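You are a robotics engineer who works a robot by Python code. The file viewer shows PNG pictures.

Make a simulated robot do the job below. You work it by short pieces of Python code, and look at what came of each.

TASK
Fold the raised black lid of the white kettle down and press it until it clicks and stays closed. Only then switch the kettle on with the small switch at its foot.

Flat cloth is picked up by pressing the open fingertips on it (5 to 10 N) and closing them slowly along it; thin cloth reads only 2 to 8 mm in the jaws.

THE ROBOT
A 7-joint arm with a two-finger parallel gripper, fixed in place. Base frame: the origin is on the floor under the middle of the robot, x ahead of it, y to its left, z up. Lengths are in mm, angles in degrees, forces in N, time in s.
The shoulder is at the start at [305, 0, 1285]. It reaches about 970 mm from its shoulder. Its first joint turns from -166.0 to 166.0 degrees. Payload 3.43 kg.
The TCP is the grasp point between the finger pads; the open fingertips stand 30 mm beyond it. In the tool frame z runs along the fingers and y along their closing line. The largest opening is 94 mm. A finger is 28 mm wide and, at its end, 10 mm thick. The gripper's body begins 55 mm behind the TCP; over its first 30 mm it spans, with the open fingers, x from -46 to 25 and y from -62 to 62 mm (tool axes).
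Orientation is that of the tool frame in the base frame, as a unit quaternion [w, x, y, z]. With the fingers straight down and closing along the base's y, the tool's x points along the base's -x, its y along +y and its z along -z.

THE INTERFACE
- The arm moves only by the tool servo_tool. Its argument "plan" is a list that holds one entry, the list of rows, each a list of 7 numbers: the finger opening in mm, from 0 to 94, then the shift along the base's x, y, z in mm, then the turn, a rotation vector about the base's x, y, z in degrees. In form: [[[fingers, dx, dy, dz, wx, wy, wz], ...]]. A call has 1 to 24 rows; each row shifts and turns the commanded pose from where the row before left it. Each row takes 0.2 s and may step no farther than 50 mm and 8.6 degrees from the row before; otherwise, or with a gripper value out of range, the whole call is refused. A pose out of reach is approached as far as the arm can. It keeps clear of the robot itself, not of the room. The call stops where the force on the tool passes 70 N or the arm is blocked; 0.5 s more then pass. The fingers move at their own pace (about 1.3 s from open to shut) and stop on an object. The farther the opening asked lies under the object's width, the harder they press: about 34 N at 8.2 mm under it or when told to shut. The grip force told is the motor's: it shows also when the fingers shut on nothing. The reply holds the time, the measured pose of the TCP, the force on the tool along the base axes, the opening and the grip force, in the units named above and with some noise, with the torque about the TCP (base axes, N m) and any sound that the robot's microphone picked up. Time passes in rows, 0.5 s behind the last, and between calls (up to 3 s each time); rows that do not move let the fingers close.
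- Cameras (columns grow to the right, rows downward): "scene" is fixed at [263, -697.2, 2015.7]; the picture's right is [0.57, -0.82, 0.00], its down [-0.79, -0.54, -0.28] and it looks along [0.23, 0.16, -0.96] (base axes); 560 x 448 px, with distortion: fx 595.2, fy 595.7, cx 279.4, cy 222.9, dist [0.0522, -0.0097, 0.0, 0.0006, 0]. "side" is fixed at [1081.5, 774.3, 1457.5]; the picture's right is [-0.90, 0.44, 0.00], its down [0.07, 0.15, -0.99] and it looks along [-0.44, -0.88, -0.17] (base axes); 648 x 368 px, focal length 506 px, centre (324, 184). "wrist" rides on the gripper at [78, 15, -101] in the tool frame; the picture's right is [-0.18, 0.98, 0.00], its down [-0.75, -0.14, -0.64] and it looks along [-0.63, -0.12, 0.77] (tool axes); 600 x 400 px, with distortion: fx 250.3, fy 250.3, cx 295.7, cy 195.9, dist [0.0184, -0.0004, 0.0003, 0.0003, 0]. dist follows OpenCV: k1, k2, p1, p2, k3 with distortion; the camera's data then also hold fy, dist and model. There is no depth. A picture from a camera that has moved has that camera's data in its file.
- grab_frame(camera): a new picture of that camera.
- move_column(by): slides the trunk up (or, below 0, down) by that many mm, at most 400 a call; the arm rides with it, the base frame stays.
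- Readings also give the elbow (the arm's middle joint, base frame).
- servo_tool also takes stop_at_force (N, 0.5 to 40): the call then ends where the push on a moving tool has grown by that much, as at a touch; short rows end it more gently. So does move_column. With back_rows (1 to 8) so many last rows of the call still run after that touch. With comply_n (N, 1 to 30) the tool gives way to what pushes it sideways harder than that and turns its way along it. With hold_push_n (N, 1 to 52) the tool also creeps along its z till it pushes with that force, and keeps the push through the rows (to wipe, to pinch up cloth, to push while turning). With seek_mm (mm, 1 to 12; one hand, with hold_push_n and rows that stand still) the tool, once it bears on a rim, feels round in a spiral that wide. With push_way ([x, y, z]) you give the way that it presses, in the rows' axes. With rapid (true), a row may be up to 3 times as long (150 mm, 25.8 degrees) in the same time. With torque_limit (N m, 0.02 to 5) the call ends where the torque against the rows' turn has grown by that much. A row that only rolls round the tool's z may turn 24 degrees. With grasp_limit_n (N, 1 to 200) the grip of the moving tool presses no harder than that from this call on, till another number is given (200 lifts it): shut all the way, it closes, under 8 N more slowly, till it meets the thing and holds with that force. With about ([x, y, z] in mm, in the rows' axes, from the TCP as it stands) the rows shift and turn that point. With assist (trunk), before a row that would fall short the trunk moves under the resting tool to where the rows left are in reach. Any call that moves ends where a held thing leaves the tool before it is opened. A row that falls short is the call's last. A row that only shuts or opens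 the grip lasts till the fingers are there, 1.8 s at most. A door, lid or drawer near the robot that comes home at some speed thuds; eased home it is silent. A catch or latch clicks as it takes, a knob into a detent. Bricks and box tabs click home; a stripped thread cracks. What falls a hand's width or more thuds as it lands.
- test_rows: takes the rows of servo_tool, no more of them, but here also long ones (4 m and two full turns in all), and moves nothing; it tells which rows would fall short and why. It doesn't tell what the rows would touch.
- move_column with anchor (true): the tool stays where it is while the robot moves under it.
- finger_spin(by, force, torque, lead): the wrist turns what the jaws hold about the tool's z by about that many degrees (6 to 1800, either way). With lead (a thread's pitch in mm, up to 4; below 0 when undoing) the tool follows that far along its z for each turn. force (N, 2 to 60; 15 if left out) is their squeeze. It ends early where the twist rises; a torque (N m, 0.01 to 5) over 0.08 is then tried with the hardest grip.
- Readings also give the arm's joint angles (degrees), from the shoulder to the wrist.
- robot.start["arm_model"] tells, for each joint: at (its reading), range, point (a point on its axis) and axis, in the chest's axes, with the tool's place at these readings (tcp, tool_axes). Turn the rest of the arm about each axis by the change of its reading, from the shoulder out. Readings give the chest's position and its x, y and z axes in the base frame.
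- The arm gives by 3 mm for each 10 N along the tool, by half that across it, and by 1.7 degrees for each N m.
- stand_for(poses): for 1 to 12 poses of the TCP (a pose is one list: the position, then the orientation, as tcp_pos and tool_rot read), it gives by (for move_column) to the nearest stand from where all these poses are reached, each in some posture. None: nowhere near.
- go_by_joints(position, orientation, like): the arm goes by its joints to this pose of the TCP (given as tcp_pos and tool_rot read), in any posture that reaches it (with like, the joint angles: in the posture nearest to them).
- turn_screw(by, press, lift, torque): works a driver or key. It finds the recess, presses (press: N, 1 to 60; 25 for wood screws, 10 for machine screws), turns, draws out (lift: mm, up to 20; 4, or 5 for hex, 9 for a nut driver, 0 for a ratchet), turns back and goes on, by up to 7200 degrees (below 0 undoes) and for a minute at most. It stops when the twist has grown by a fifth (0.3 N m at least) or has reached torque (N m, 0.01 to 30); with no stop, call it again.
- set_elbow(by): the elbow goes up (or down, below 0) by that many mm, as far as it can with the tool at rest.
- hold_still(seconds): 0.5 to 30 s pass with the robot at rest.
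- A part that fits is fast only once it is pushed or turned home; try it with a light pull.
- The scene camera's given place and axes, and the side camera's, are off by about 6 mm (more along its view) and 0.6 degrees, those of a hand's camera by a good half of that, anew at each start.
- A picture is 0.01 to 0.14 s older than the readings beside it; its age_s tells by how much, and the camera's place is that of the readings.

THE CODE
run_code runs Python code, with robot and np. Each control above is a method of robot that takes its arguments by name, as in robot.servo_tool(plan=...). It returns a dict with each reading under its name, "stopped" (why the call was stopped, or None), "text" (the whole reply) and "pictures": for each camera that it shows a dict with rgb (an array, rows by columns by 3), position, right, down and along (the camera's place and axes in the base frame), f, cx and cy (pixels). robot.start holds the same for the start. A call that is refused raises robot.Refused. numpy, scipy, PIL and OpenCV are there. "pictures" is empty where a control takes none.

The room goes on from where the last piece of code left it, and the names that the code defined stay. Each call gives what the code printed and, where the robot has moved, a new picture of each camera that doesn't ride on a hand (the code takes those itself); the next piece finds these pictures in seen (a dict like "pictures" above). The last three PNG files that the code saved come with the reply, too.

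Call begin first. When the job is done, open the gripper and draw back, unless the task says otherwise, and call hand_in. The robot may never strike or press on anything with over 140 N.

Request:
begin()

```text
The code runs in /workdir/runs/start0.
t: 0.0
tcp_pos: [-36.5, -425.5, 1310.7]
tool_rot: [0.0, 0.0, 1.0, 0.002]
force: [0.6, -1.5, -0.9]
wrist_torque: [-0.01, -0.02, -0.01]
finger_gap: 94.0
gripper_force: 0.0
joint angles: [85.8, 103.0, 69.9, 90.5, 76.0, 109.4, -1.0]
elbow: [295.2, -394.0, 1388.8]
trunk travel left (down, up): [-400.0, 90.0]
chest position: [305.2, -0.4, 1284.7]
chest axes: [[1.0, 0.0, -0.0008], [0.0, 1.0, 0.0009], [0.0008, -0.0009, 1.0]]
at 0 s; pictures: scene, side
```

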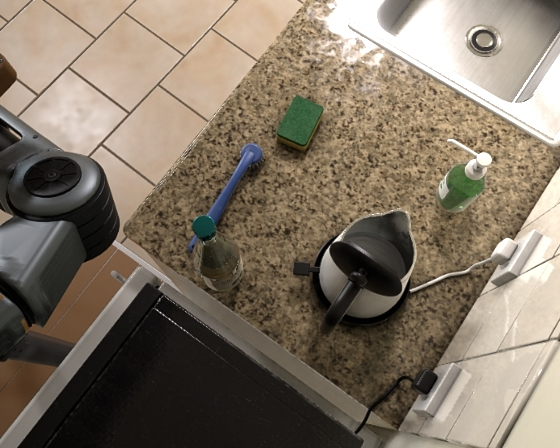

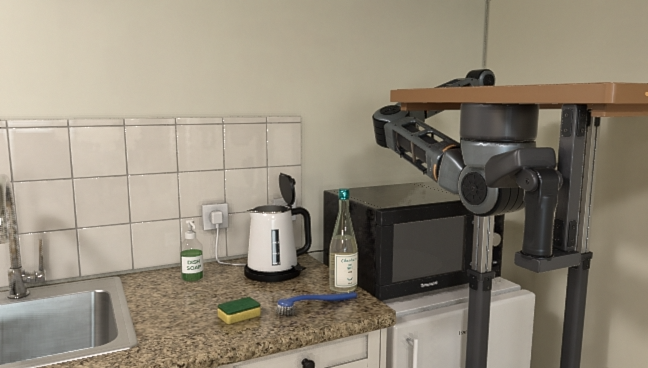

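```python
import numpy as np, cv2
from PIL import Image
print({k:v for k,v in robot.start.items() if k!='pictures'})
for k,p in robot.start['pictures'].items():
    print(k,{a:b for a,b in p.items() if a!='rgb'})
def crop(p,box,s,name):
    im=Image.fromarray(p['rgb']).crop(box)
    im=im.resize((int(im.width*s),int(im.height*s)),Image.BICUBIC); im.save(name)
P=robot.start['pictures']
crop(P['scene'],(270,180,450,360),5,'a.png')
crop(P['side'],(220,160,380,300),6,'b.png')
w=robot.grab_frame(camera='wrist')
print(w.keys())
Image.fromarray(w['pictures']['wrist']['rgb']).save('c.png')
```

```text
{'stopped': None, 'text': 't: 0.0\ntcp_pos: [-36.5, -425.5, 1310.7]\ntool_rot: [0.0, 0.0, 1.0, 0.002]\nforce: [0.6, -1.5, -0.9]\nwrist_torque: [-0.01, -0.02, -0.01]\nfinger_gap: 94.0\ngripper_force: 0.0\njoint angles: [85.8, 103.0, 69.9, 90.5, 76.0, 109.4, -1.0]\nelbow: [295.2, -394.0, 1388.8]\ntrunk travel left (down, up): [-400.0, 90.0]\nchest position: [305.2, -0.4, 1284.7]\nchest axes: [[1.0, 0.0, -0.0008], [0.0, 1.0, 0.0009], [0.0008, -0.0009, 1.0]]', 't': 0.0, 'tcp_pos': [-36.5, -425.5, 1310.7], 'tool_rot': [0.0, 0.0, 1.0, 0.002], 'force': [0.6, -1.5, -0.9], 'wrist_torque': [-0.01, -0.02, -0.01], 'finger_gap': 94.0, 'gripper_force': 0.0, 'joint angles': [85.8, 103.0, 69.9, 90.5, 76.0, 109.4, -1.0], 'elbow': [295.2, -394.0, 1388.8], 'trunk travel left (down, up)': [-400.0, 90.0], 'chest position': [305.2, -0.4, 1284.7], 'chest axes': [[1.0, 0.0, -0.0008], [0.0, 1.0, 0.0009], [0.0008, -0.0009, 1.0]], 'arm_model': {'at': [85.76, 103.02, 69.89, 90.5, 75.96, 109.42, -0.98], 'range': [[-164.0, 164.0], [-84.0, 124.0], [-147.0, 147.0], [2.0, 147.0], [-164.0, 164.0], [-115.0, 115.0], [-172.0, 172.0]], 'point': [[-1.1, 1.2, 101.1], [-1.1, 1.1, 1.1], [7.6, -116.3, 28.4], [-8.9, -389.8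, 105.3], [-114.3, -425.8, 152.2], [-343.3, -421.8, 232.9], [-343.3, -421.8, 162.9]], 'axis': [[0.0008, -0.0009, -1.0], [-0.9973, -0.0739, -0.0008], [0.0718, -0.9714, 0.2263], [-0.3265, -0.2372, -0.915], [-0.9431, 0.0167, 0.3322], [-0.0176, -0.9998, 0.0004], [0.0004, -0.0004, -1.0]], 'slides': [False, False, False, False, False, False, False], 'tcp': [-343.3, -421.9, 27.9], 'tool_axes': [[-1.0, 0.0005, -0.0004], [0.0005, 1.0, -0.0004], [0.0004, -0.0004, -1.0]]}}
scene {'position': array([ 263. , -697.2, 2015.7]), 'right': array([ 0.5656, -0.8247,  0.    ]), 'down': array([-0.792 , -0.5431, -0.2789]), 'along': array([ 0.23  ,  0.1578, -0.9603]), 'f': 595.2, 'cx': 279.4, 'cy': 222.9, 'fy': 595.7, 'dist': array([ 0.0522, -0.0097,  0.    ,  0.0006,  0.    ]), 'model': 'radial', 'age_s': 0.069}
wrist {'position': array([-115. , -409.9, 1411.6]), 'right': array([0.1851, 0.9827, 0.0018]), 'down': array([ 0.7547, -0.1433,  0.6402]), 'along': array([ 0.6294, -0.1172, -0.7683]), 'f': 250.3, 'cx': 295.7, 'cy': 195.9, 'fy': 250.3, 'dist': array([ 0.0184, -0.0004,  0.0003,  0.0003,  0.    ]), 'model': 'radial', 'age_s': 0.078}
side {'position': array([1081.5,  774.3, 1457.5]), 'right': array([-0.8972,  0.4416,  0.    ]), 'down': array([ 0.0729,  0.1482, -0.9863]), 'along': array([-0.4355, -0.8849, -0.1652]), 'f': 505.5, 'cx': 324.0, 'cy': 184.0, 'age_s': 0.094}
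dict_keys(['stopped', 'text', 'taken', 'pictures'])
at 0 s; pictures: a.png, b.png, c.png
```

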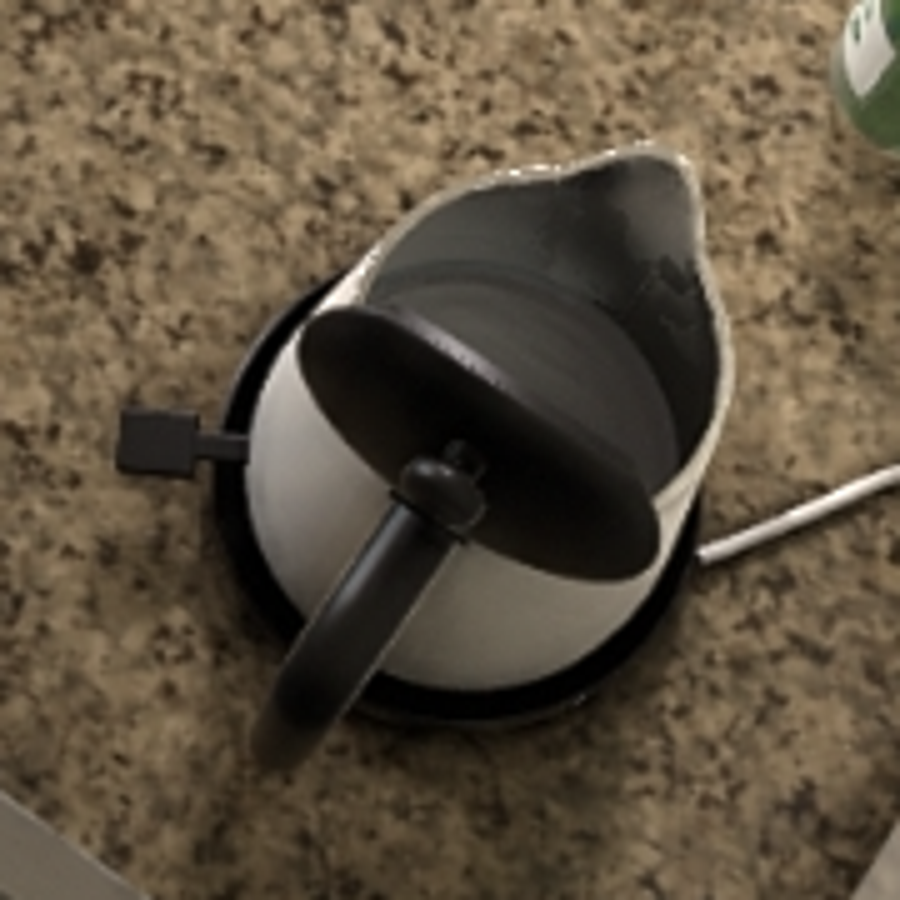

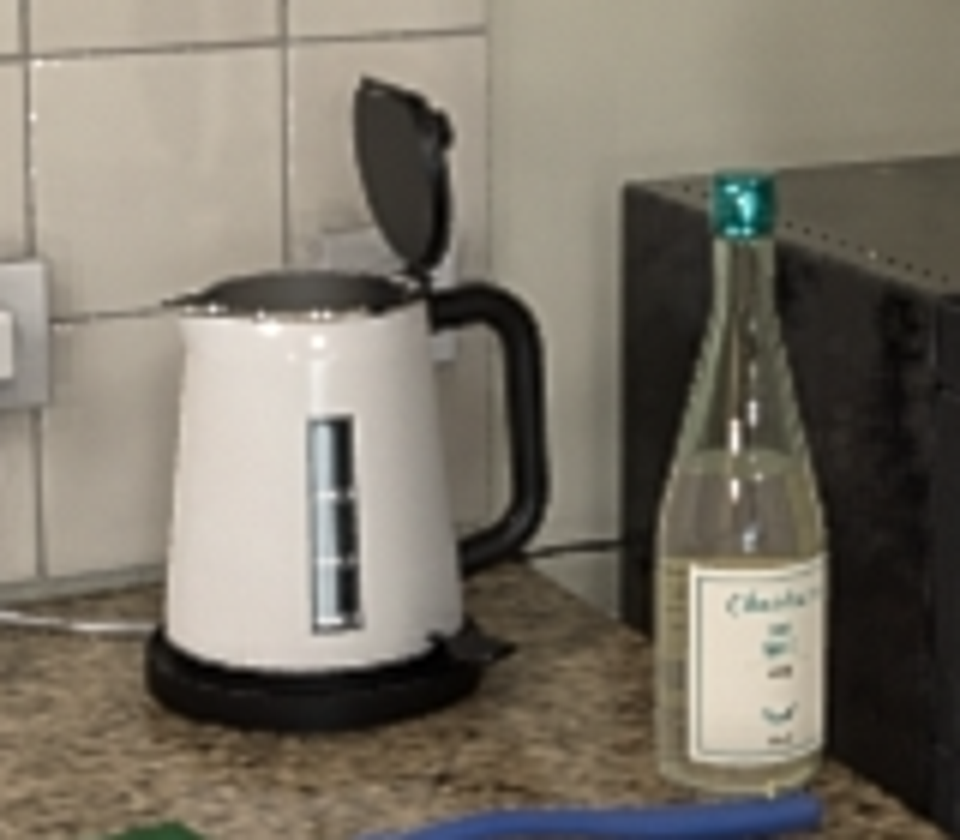

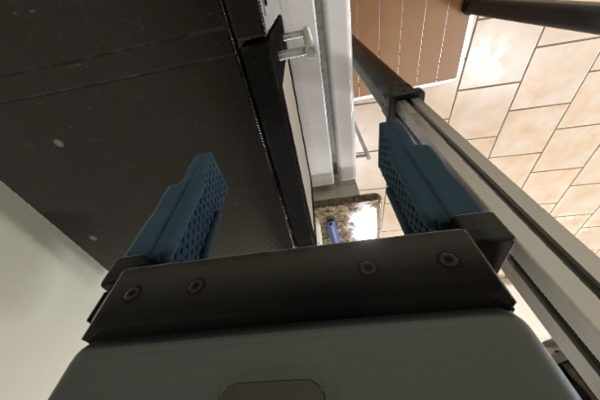

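```python
def ray(p,u,v):
    f=p['f']; fy=p.get('fy',f)
    if 'dist' in p:
        K=np.array([[f,0,p['cx']],[0,fy,p['cy']],[0,0,1.]])
        x,y=cv2.undistortPoints(np.array([[[u,v]]],float),K,np.array(p['dist'],float))[0,0]
    else:
        x,y=(u-p['cx'])/f,(v-p['cy'])/fy
    d=np.array(p['right'])*x+np.array(p['down'])*y+np.array(p['along'])
    return np.array(p['position'],float),d/np.linalg.norm(d)
def proj(p,X):
    X=np.atleast_2d(X)-np.array(p['position'])
    c=np.stack([X@p['right'],X@p['down'],X@p['along']],1)
    K=np.array([[p['f'],0,p['cx']],[0,p.get('fy',p['f']),p['cy']],[0,0,1.]])
    return cv2.projectPoints(c,np.zeros(3),np.zeros(3),K,np.array(p.get('dist',np.zeros(5)),float))[0][:,0]
def tri(*rs):
    A=np.zeros((3,3));b=np.zeros(3)
    for o,d in rs:
        M=np.eye(3)-np.outer(d,d);A+=M;b+=M@o
    X=np.linalg.solve(A,b)
    return X.round(1),[round(float(np.linalg.norm(np.cross(X-o,d))),1) for o,d in rs]
def atz(r,z):
    o,d=r; return (o+d*(z-o[2])/d[2]).round(1)
sc=lambda u,v: ray(P['scene'],270+(u+.5)/5-.5,180+(v+.5)/5-.5)
sd=lambda u,v: ray(P['side'],220+(u+.5)/6-.5,160+(v+.5)/6-.5)
print('spout',tri(sc(665,148),sd(165,302)))
print('switch',tri(sc(157,442),sd(485,648)))
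print('lid top',tri(sc(490,375),sd(372,80)))
print('knob',tri(sc(440,490),sd(445,125)))
print('bottle top',tri(ray(P['scene'],204,226),sd(745,175)))
print('soap top',tri(ray(P['scene'],484,160),ray(P['side'],190,222)))
print('sponge',tri(ray(P['scene'],300,121),ray(P['side'],239,304)))
print('corner',tri(ray(P['scene'],122,229),ray(P['side'],395,313)))
print('micro corner',tri(ray(P['scene'],160,290),ray(P['side'],380,210)))
print('handle',tri(sc(290,720),sd(530,320)))
crop(P['side'],(300,50,648,368),3,'a.png')
crop(P['scene'],(0,0,560,448),2,'b.png')
```

```text
spout (array([ 613.7, -699.7, 1117.8]), [7.2, 7.2])
switch (array([ 477.3, -604.9,  941.7]), [6.3, 6.3])
lid top (array([ 494.3, -696.1, 1225.7]), [11.7, 11.7])
knob (array([ 458.9, -699.3, 1200.6]), [4.8, 4.8])
bottle top (array([ 396.6, -480.2, 1204.4]), [3.9, 3.9])
soap top (array([ 777.2, -766. , 1082.1]), [6.2, 6.2])
sponge (array([ 725.7, -435.3,  932.1]), [5.9, 5.9])
corner (array([ 351.6, -272.3,  901. ]), [5.1, 5.1])
micro corner (array([ 287.5, -464.4, 1134.6]), [0.2, 0.2])
handle (array([ 402.9, -702. , 1087.8]), [9.9, 9.9])
at 0 s; pictures: a.png, b.png
```

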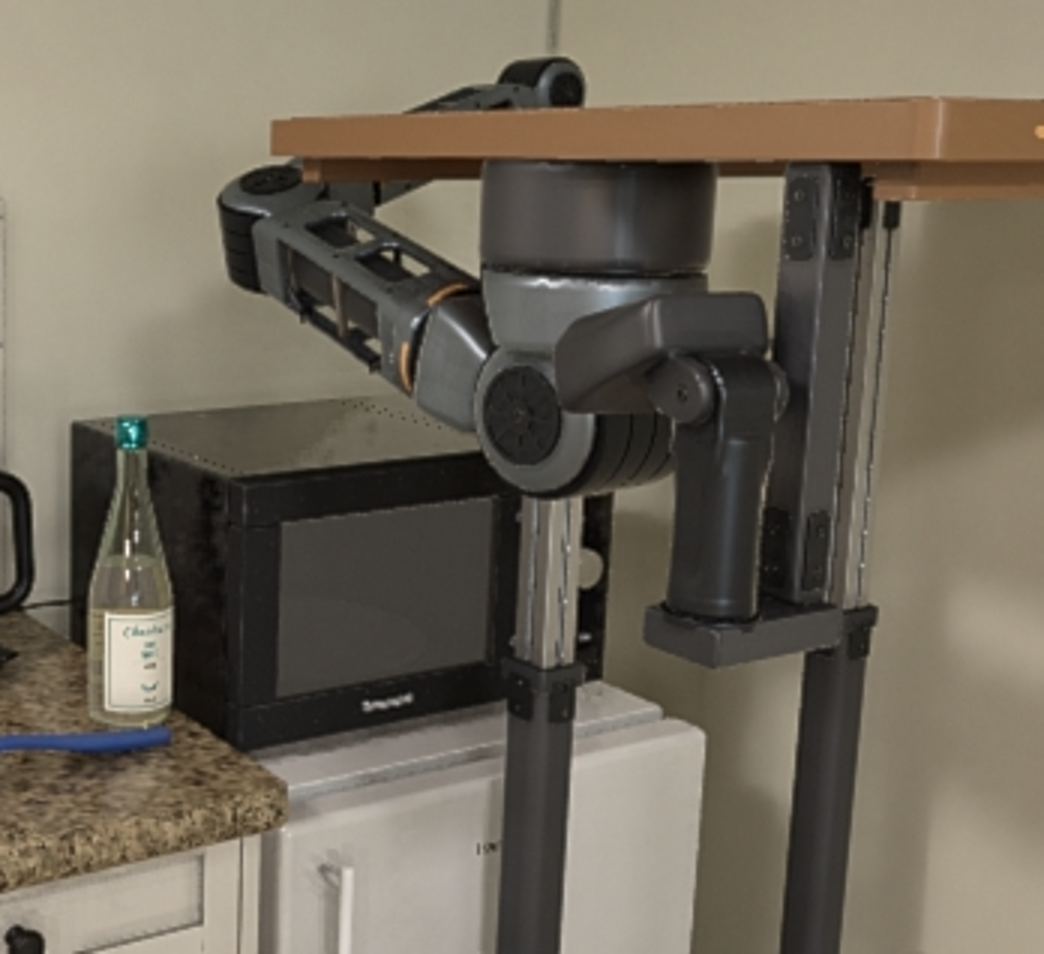

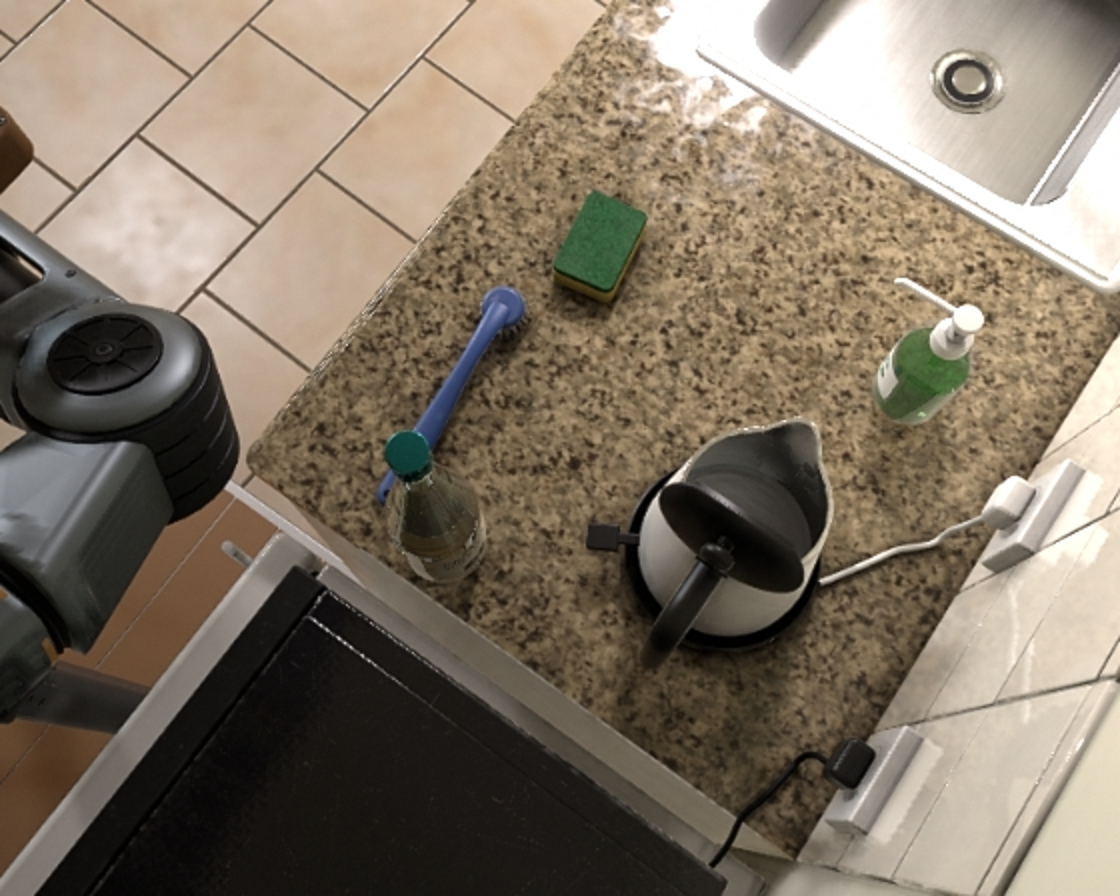

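```python
from scipy.spatial.transform import Rotation as Rot
def Rq(q): return Rot.from_quat([q[1],q[2],q[3],q[0]])
def qR(R):
    x,y,z,w=R.as_quat(); return [float(w),float(x),float(y),float(z)]
R0=Rq([0,0,1,0])
print(robot.test_rows(plan=[[[94,0,-100,40,0,0,0],[94,200,-170,0,0,0,0],[94,200,0,0,0,0,0],[94,60,0,-130,0,0,0],[94,130,0,-70,0,0,0]]])['text'])
print(robot.stand_for(poses=[[380,-700,1350,0,0,1,0],[560,-700,1150,0,0,1,0],[477,-605,975,0,0,1,0]]))
```

```text
every row is in reach
{'stopped': None, 'text': 'by: None', 'by': None, 'pictures': {}}
at 0 s; pictures: scene, side
```

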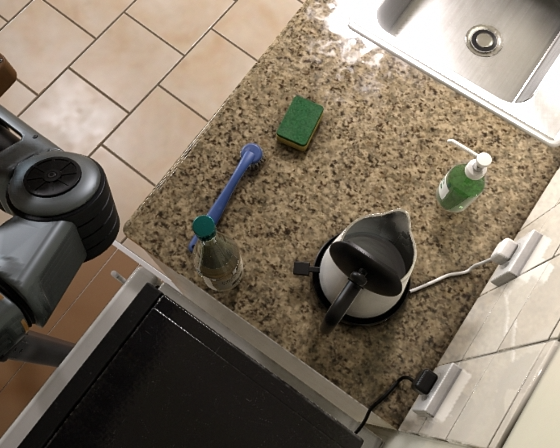

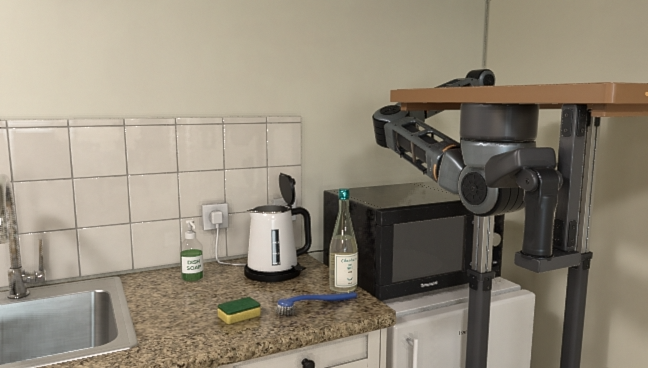

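```python
for lean in (0,10,20,30):
    R=Rot.from_rotvec([-np.radians(lean),0,0])*R0
    print('lean',lean,R.apply([0,0,1]).round(2))
    for p in ([380,-700,1350],[440,-700,1230],[530,-700,1150],[560,-700,1150],[477,-605,975]):
        print('  ',p,robot.stand_for(poses=[p+qR(R)])['by'])
```

```text
lean 0 [ 0.  0. -1.]
   [380, -700, 1350] None
   [440, -700, 1230] None
   [530, -700, 1150] None
   [560, -700, 1150] None
   [477, -605, 975] -100.0
lean 10 [ 0.   -0.17 -0.98]
   [380, -700, 1350] 0.0
   [440, -700, 1230] 0.0
   [530, -700, 1150] 0.0
   [560, -700, 1150] 0.0
   [477, -605, 975] 0.0
lean 20 [ 0.   -0.34 -0.94]
   [380, -700, 1350] 0.0
   [440, -700, 1230] 0.0
   [530, -700, 1150] 0.0
   [560, -700, 1150] 0.0
   [477, -605, 975] 0.0
lean 30 [ 0.   -0.5  -0.87]
   [380, -700, 1350] 0.0
   [440, -700, 1230] 0.0
   [530, -700, 1150] 0.0
   [560, -700, 1150] 0.0
   [477, -605, 975] 0.0
at 0 s; pictures: scene, side
```

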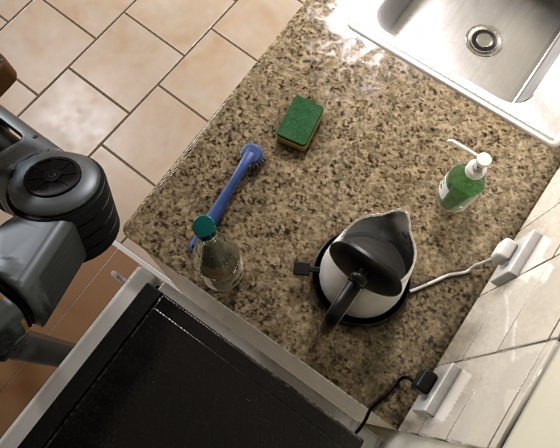

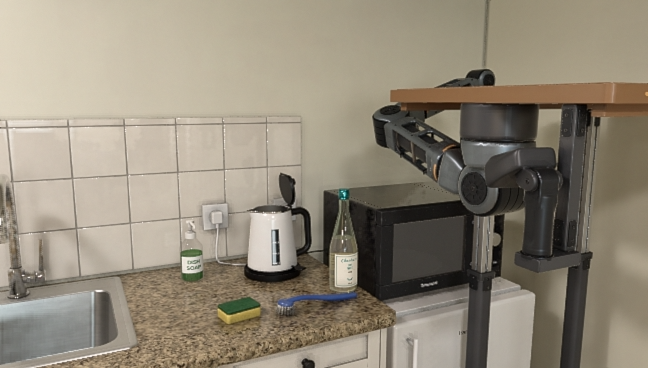

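```python
S={'r':robot.start,'cmd_p':np.array(robot.start['tcp_pos']),'cmd_R':Rq(robot.start['tool_rot']),'g':94}
def show(r):
    print({k:r[k] for k in ('t','tcp_pos','tool_rot','force','wrist_torque','finger_gap','elbow','joint angles','stopped') if k in r})
    extra=[l for l in r['text'].split('\n') if not l.split(':')[0] in ('t','tcp_pos','tool_rot','force','wrist_torque','finger_gap','gripper_force','joint angles','elbow','trunk travel left (down, up)','chest position','chest axes')]
    if extra: print('   >>',extra)
def rows_to(p,R=None,g=None,step=35,astep=6,frm=None):
    p0,Ra=frm if frm else (np.array(S['r']['tcp_pos']),Rq(S['r']['tool_rot']))
    g=S['g'] if g is None else g
    d=np.array(p,float)-p0
    w=np.degrees((R*Ra.inv()).as_rotvec()) if R is not None else np.zeros(3)
    n=int(max(1,np.ceil(np.linalg.norm(d)/step),np.ceil(np.linalg.norm(w)/astep)))
    return [[g]+[float(x) for x in d/n]+[float(x) for x in w/n] for _ in range(n)]
def do(rows,**kw):
    r=robot.servo_tool(plan=[rows],**kw); S['r']=r; S['g']=rows[-1][0]; show(r); return r
def goto(p,R=None,g=None,step=35,astep=6,**kw):
    rows=rows_to(p,R,g,step,astep)
    for i in range(0,len(rows),24):
        t=robot.test_rows(plan=[rows[i:i+24]])['text']
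        if 'every row is in reach' not in t: print('NOT MOVED',t); return None
        r=do(rows[i:i+24],**kw)
        if r['stopped']: break
    return r
W=[]
def wrist(name='w.png',s=2):
    p=robot.grab_frame(camera='wrist')['pictures']['wrist']; W.append(p)
    crop(p,(0,0,600,400),s,name); print('wrist idx',len(W)-1); return p
RL=Rot.from_rotvec([-np.radians(15),0,0])*R0
goto([20,-560,1340],RL)
goto([200,-660,1340],RL)
wrist()
```

```text
{'t': 2.1, 'tcp_pos': [20.9, -557.4, 1341.6], 'tool_rot': [0.0, 0.001, 0.991, -0.133], 'force': [-0.4, -0.3, 1.0], 'wrist_torque': [-0.02, -0.02, -0.02], 'finger_gap': 94.0, 'elbow': [334.7, -381.4, 1415.8], 'joint angles': [79.9, 107.9, 73.8, 80.3, 89.5, 103.8, 19.1], 'stopped': None}
   >> ["joints allow a turn about the tool's z of: [150.0, -190.0]"]
{'t': 4.2, 'tcp_pos': [198.0, -660.5, 1340.4], 'tool_rot': [-0.002, 0.0, 0.991, -0.131], 'force': [0.6, 0.4, 0.5], 'wrist_torque': [0.02, 0.01, 0.03], 'finger_gap': 94.0, 'elbow': [429.5, -365.1, 1402.0], 'joint angles': [65.7, 105.7, 72.7, 70.9, 91.8, 101.1, 42.5], 'stopped': None}
   >> ["joints allow a turn about the tool's z of: [130.0, -210.0]"]
wrist idx 0
at 4 s; pictures: scene, side, w.png
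```

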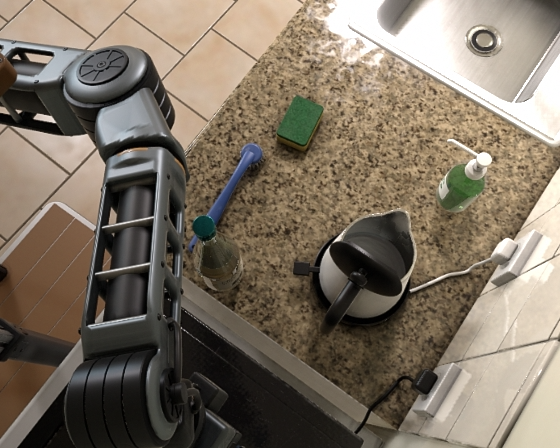

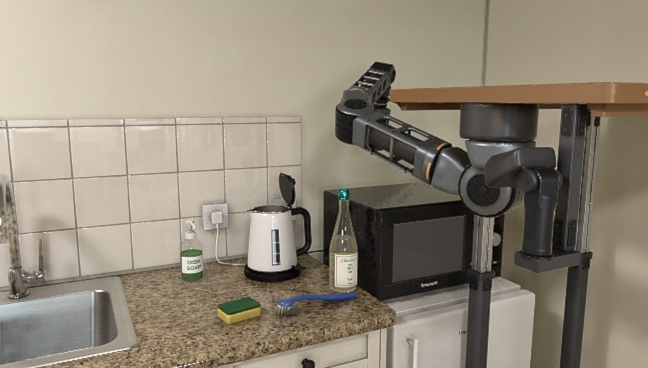

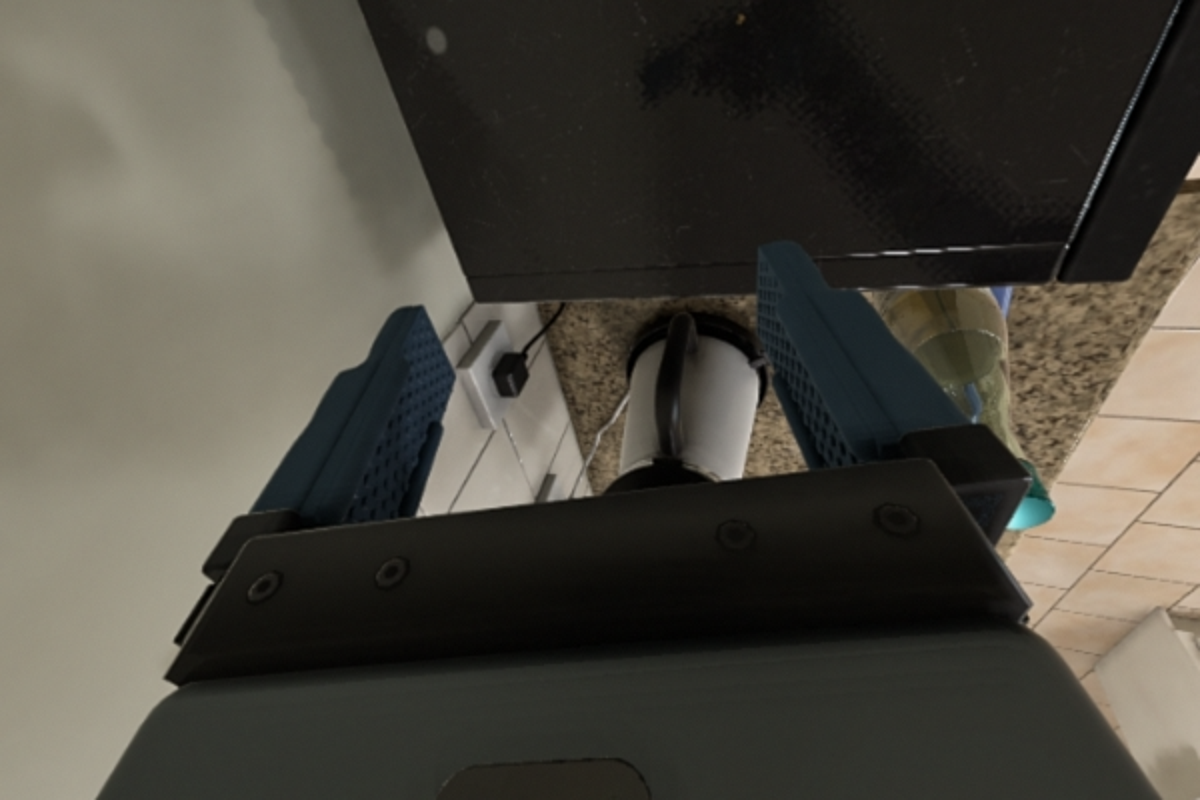

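```python
goto([400,-690,1330],RL); wrist('w1.png')
goto([520,-690,1330],RL); wrist('w2.png')
goto([540,-580,1330],RL); wrist('w3.png')
```

```text
{'t': 6.0, 'tcp_pos': [398.2, -687.8, 1330.6], 'tool_rot': [0.001, -0.002, 0.992, -0.128], 'force': [0.7, 0.0, 0.2], 'wrist_torque': [-0.04, 0.04, 0.04], 'finger_gap': 94.0, 'elbow': [518.8, -328.1, 1392.3], 'joint angles': [51.5, 103.8, 71.7, 63.5, 92.3, 99.2, 63.5], 'stopped': None}
   >> ["joints allow a turn about the tool's z of: [100.0, -240.0]"]
wrist idx 1
{'t': 7.3, 'tcp_pos': [519.4, -692.7, 1328.2], 'tool_rot': [0.002, 0.002, 0.991, -0.132], 'force': [0.3, -0.5, -0.3], 'wrist_torque': [0.02, -0.03, -0.02], 'finger_gap': 94.0, 'elbow': [543.6, -308.0, 1388.6], 'joint angles': [46.6, 103.0, 70.6, 53.2, 94.2, 98.4, 79.4], 'stopped': None}
   >> ["joints allow a turn about the tool's z of: [90.0, -250.0]"]
wrist idx 2
{'t': 9.3, 'tcp_pos': [543.4, -579.4, 1331.8], 'tool_rot': [-0.002, 0.001, 0.991, -0.132], 'force': [-0.2, 1.3, 1.4], 'wrist_torque': [0.01, 0.0, -0.01], 'finger_gap': 94.0, 'elbow': [636.7, -211.3, 1383.0], 'joint angles': [27.3, 102.0, 67.9, 81.8, 86.2, 99.2, 68.3], 'stopped': None}
   >> ["joints allow a turn about the tool's z of: [100.0, -240.0]"]
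wrist idx 3
at 9 s; pictures: scene, side, w1.png, w2.png, w3.png
```

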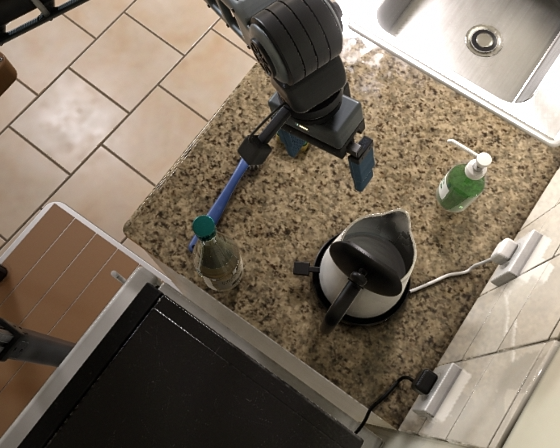

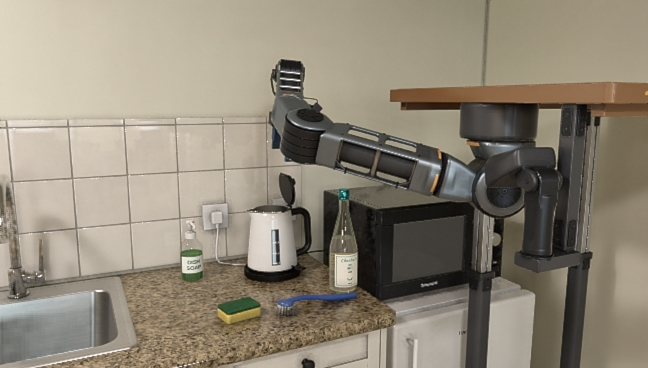

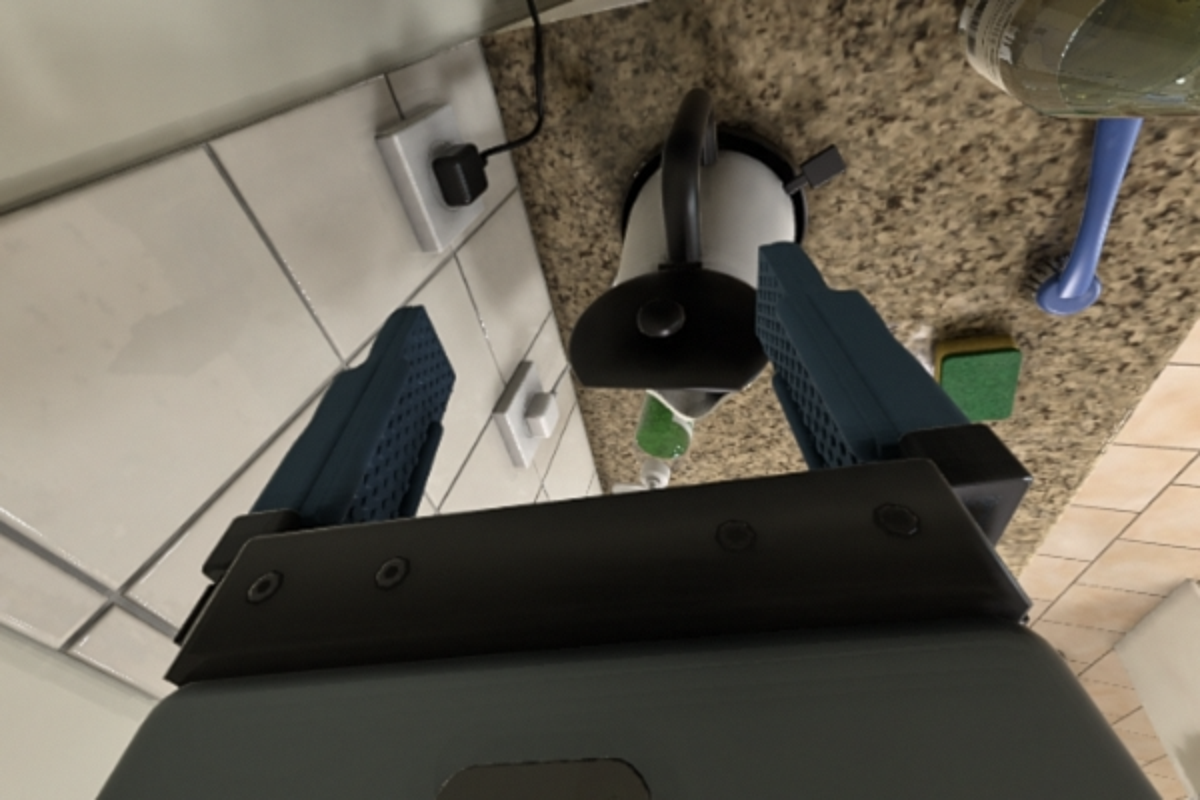

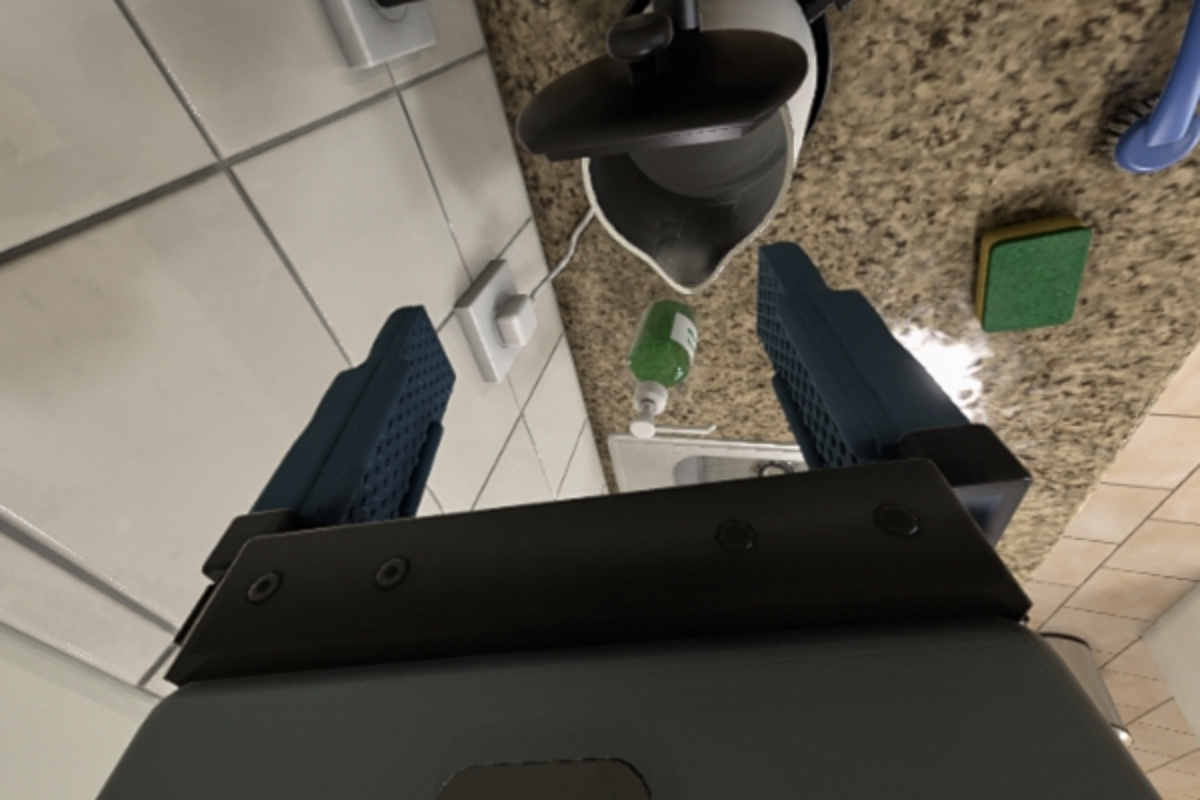

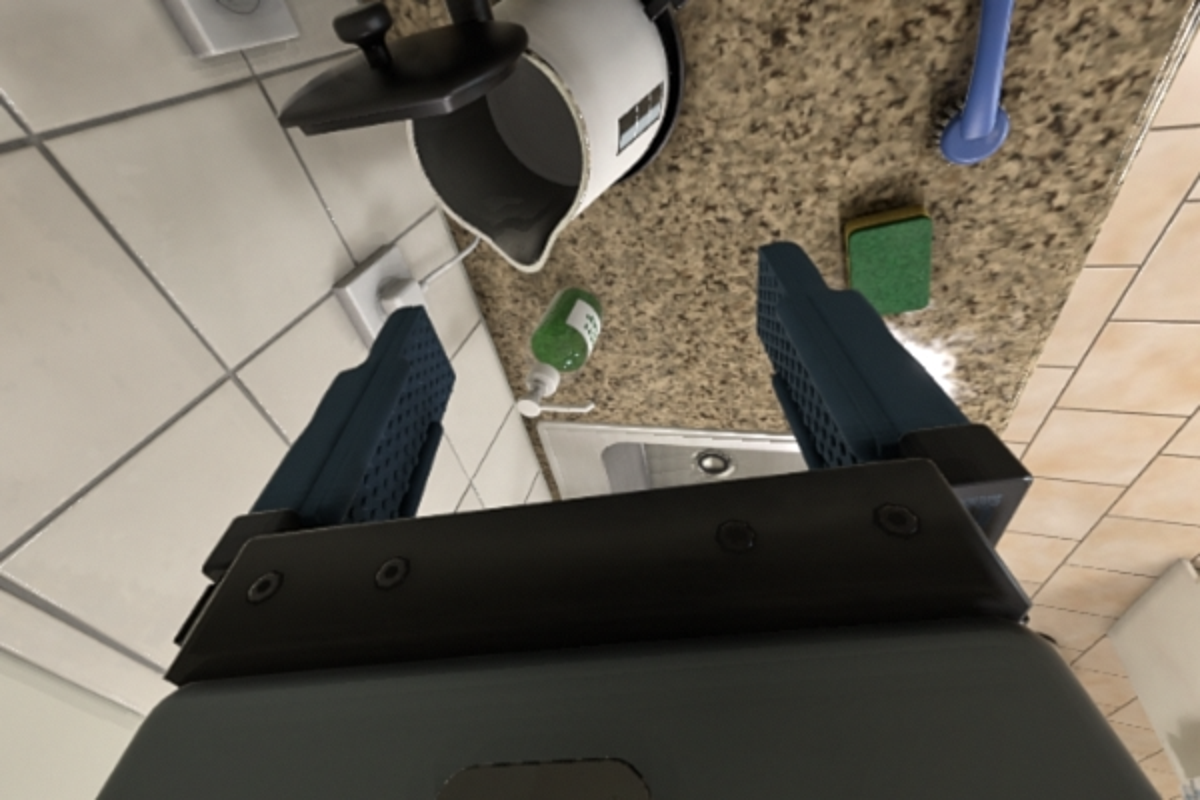

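```python
goto([430,-590,1330],RL); wrist('w4.png')
def cropg(p,box,s,name,gam=0.6):
    a=(255*(p['rgb']/255.)**gam).astype(np.uint8)
    im=Image.fromarray(a).crop(box); im.resize((int(im.width*s),int(im.height*s)),Image.BICUBIC).save(name)
cropg(W[1],(270,30,440,220),5,'a.png')
cropg(W[2],(250,0,430,160),5,'b.png')
```

```text
{'t': 10.6, 'tcp_pos': [429.9, -589.2, 1328.4], 'tool_rot': [0.002, 0.0, 0.992, -0.129], 'force': [-0.1, 0.2, 0.1], 'wrist_torque': [0.02, -0.01, 0.02], 'finger_gap': 94.0, 'elbow': [599.6, -253.7, 1398.8], 'joint angles': [34.9, 104.3, 70.0, 88.0, 85.0, 98.3, 54.4], 'stopped': None}
   >> ["joints allow a turn about the tool's z of: [110.0, -230.0]"]
wrist idx 4
at 11 s; pictures: scene, side, w4.png, a.png, b.png
```

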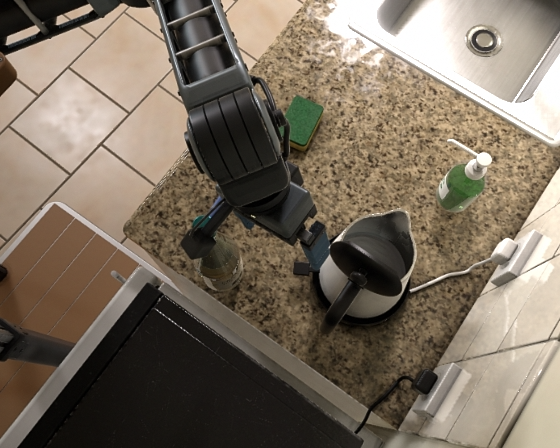

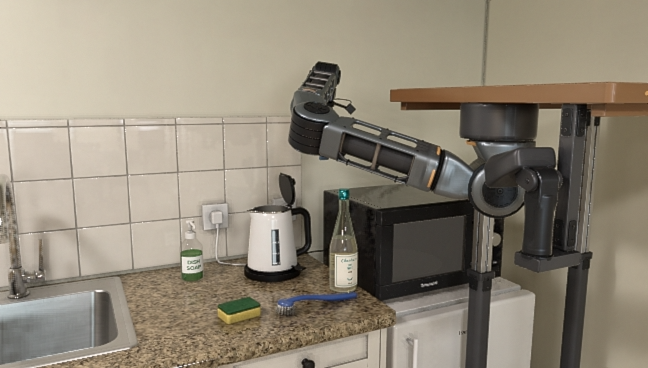

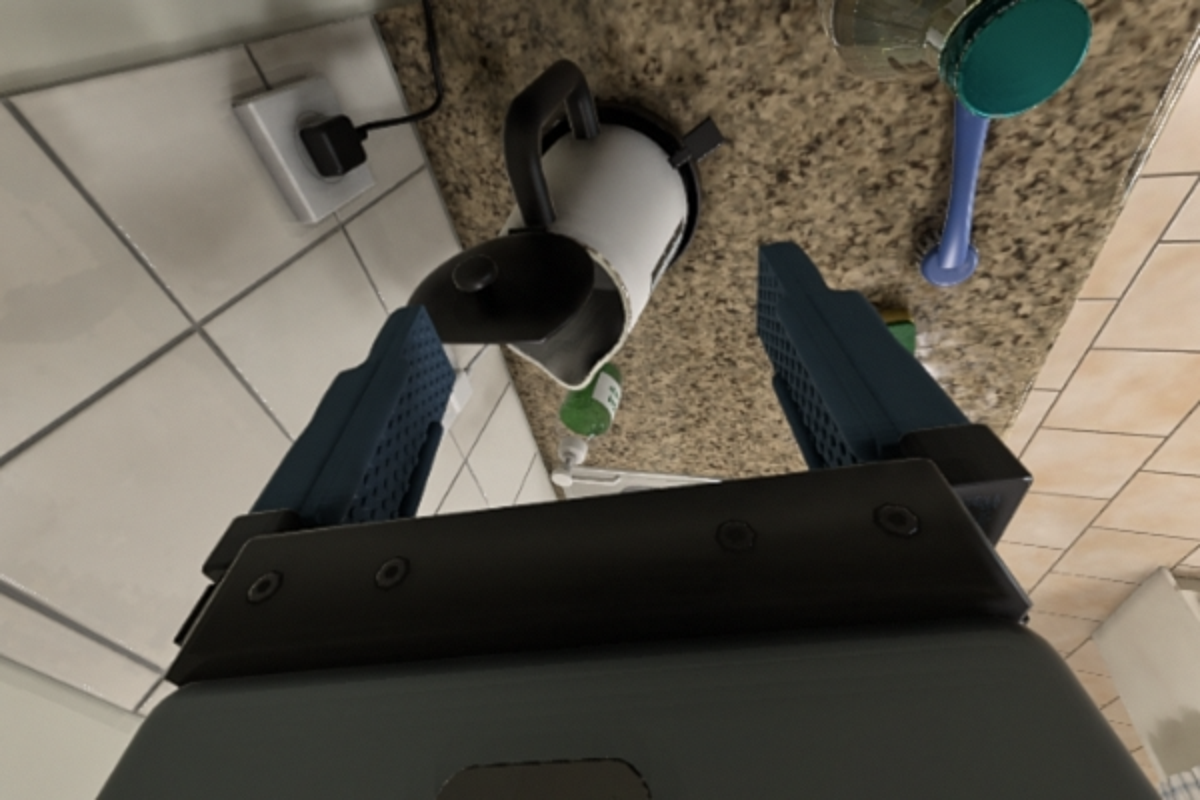

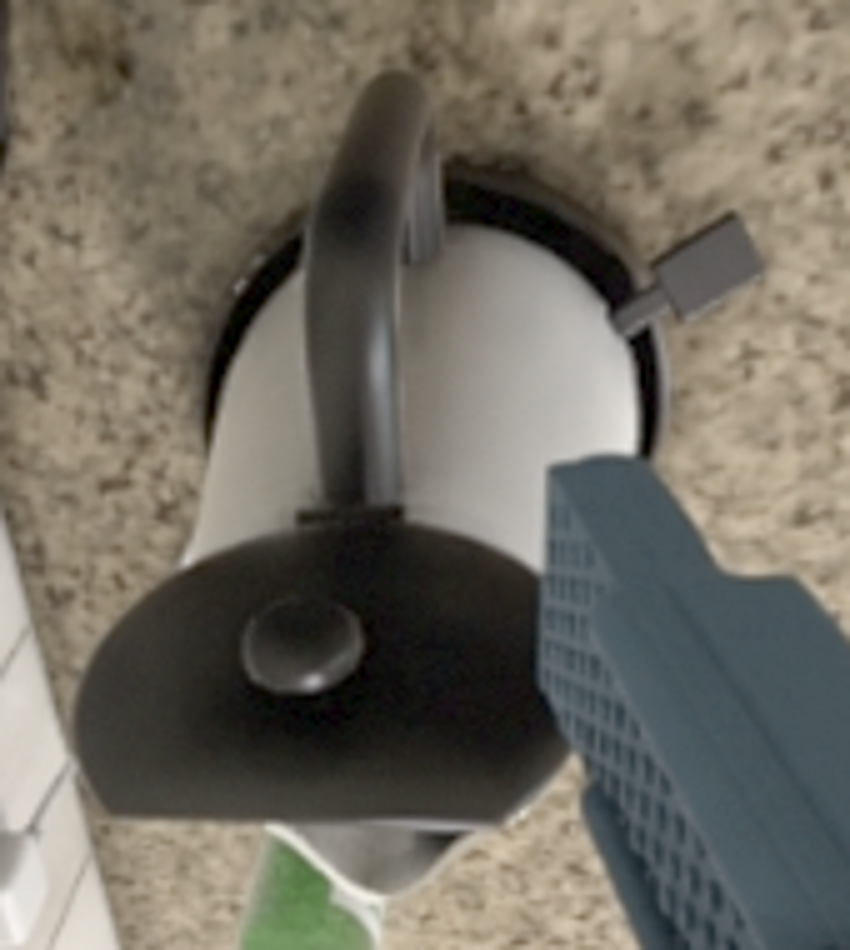

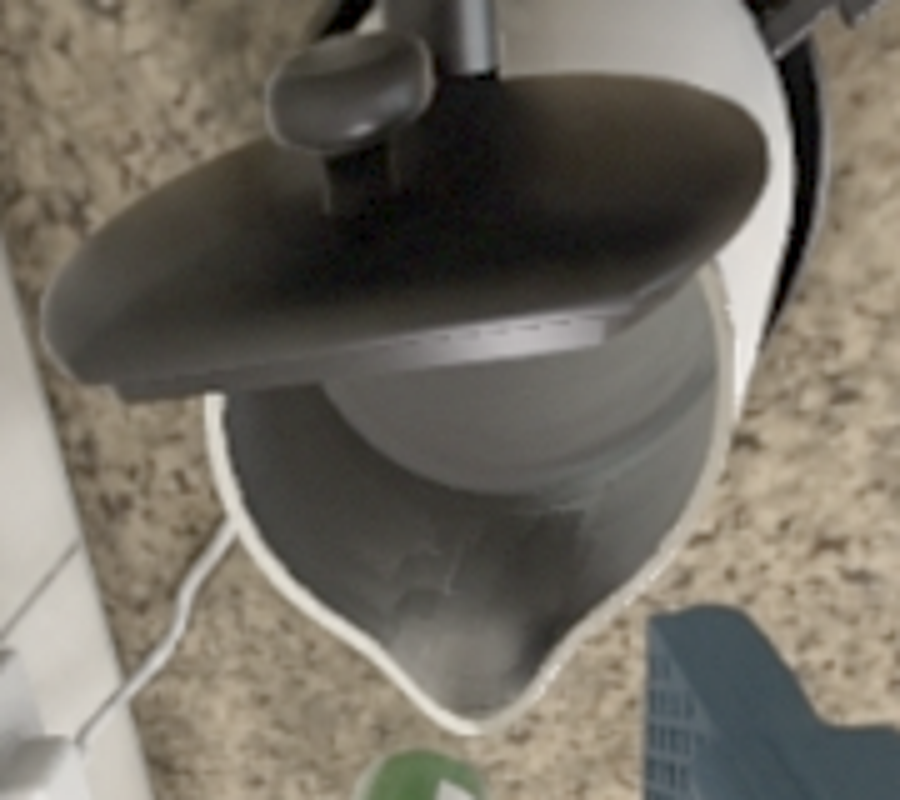

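```python
w=lambda i,u,v: ray(W[i],(u+.5)/2-.5,(v+.5)/2-.5)
def cr(p,box,s): return lambda u,v: ray(p,box[0]+(u+.5)/s-.5,box[1]+(v+.5)/s-.5)
a1=cr(W[1],(270,30),5); a2=cr(W[2],(250,0),5)
print('knob',tri(a1(303,645),a2(350,92),w(3,362,23),w(4,475,273)))
print('spout',tri(a2(475,732),w(3,532,271),w(4,577,388),a1(385,895)))
print('lid corner -y',tri(a1(108,815),a2(85,383),w(3,281,124)))
print('lid corner +y',tri(a1(497,823),a2(635,303),w(3,447,97),w(4,543,340)))
print('hinge',tri(a1(350,516),w(4,530,231)), tri(a1(350,516),w(4,530,231),w(0,665,459)))
print('switch c',tri(a1(708,266),w(4,702,139)),tri(a1(708,266),w(4,702,139),sc(157,442)))
print('switch root',tri(a1(620,325),w(4,674,162)),tri(a1(620,325),w(4,674,162),a2(772,45)))
print('soap',tri(w(2,642,427),w(3,528,407),w(4,562,478)))
print('bottle',tri(w(4,1025,55),ray(P['scene'],204,226),w(0,1030,512)))
print('brush',tri(w(1,1068,293),w(2,1155,140),w(3,975,137),w(4,950,265)))
print('tile x',tri(w(2,225,165),w(3,35,138)),tri(w(2,398,90),w(3,258,78),w(4,343,225),w(1,455,253)))
cropg(W[4],(190,20,380,200),5,'a.png')
cropg(W[3],(130,0,350,150),5,'b.png')
```

```text
knob (array([ 462. , -696.7, 1205. ]), [0.2, 0.8, 0.4, 1.2])
spout (array([ 617.8, -697.3, 1119.3]), [2.1, 1.0, 2.2, 1.1])
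lid corner -y (array([ 488.3, -737.7, 1230.5]), [0.3, 0.3, 0.6])
lid corner +y (array([ 489.4, -656.3, 1228.2]), [0.6, 1.1, 0.6, 1.5])
hinge (array([ 476.9, -698.3, 1120.4]), [0.1, 0.1]) (array([ 476.3, -698.4, 1122.2]), [0.4, 0.9, 1.2])
switch c (array([ 479.6, -599.9,  949.7]), [0.1, 0.1]) (array([ 472.9, -601.2,  962.6]), [2.3, 4.1, 6.0])
switch root (array([ 497.4, -625.9,  946.1]), [0.7, 0.7]) (array([ 497.8, -626.5,  944.3]), [1.0, 0.8, 1.0])
soap (array([ 777.2, -756.8, 1094.3]), [1.3, 0.9, 2.0])
bottle (array([ 392.8, -477.4, 1215.6]), [2.7, 4.0, 3.4])
brush (array([ 616.5, -386.4,  936.7]), [1.0, 3.1, 0.4, 1.9])
tile x (array([ 476.8, -893.6, 1228.4]), [0.4, 0.4]) (array([ 477.5, -891.7, 1076.7]), [0.9, 0.7, 1.2, 0.6])
at 11 s; pictures: a.png, b.png
```

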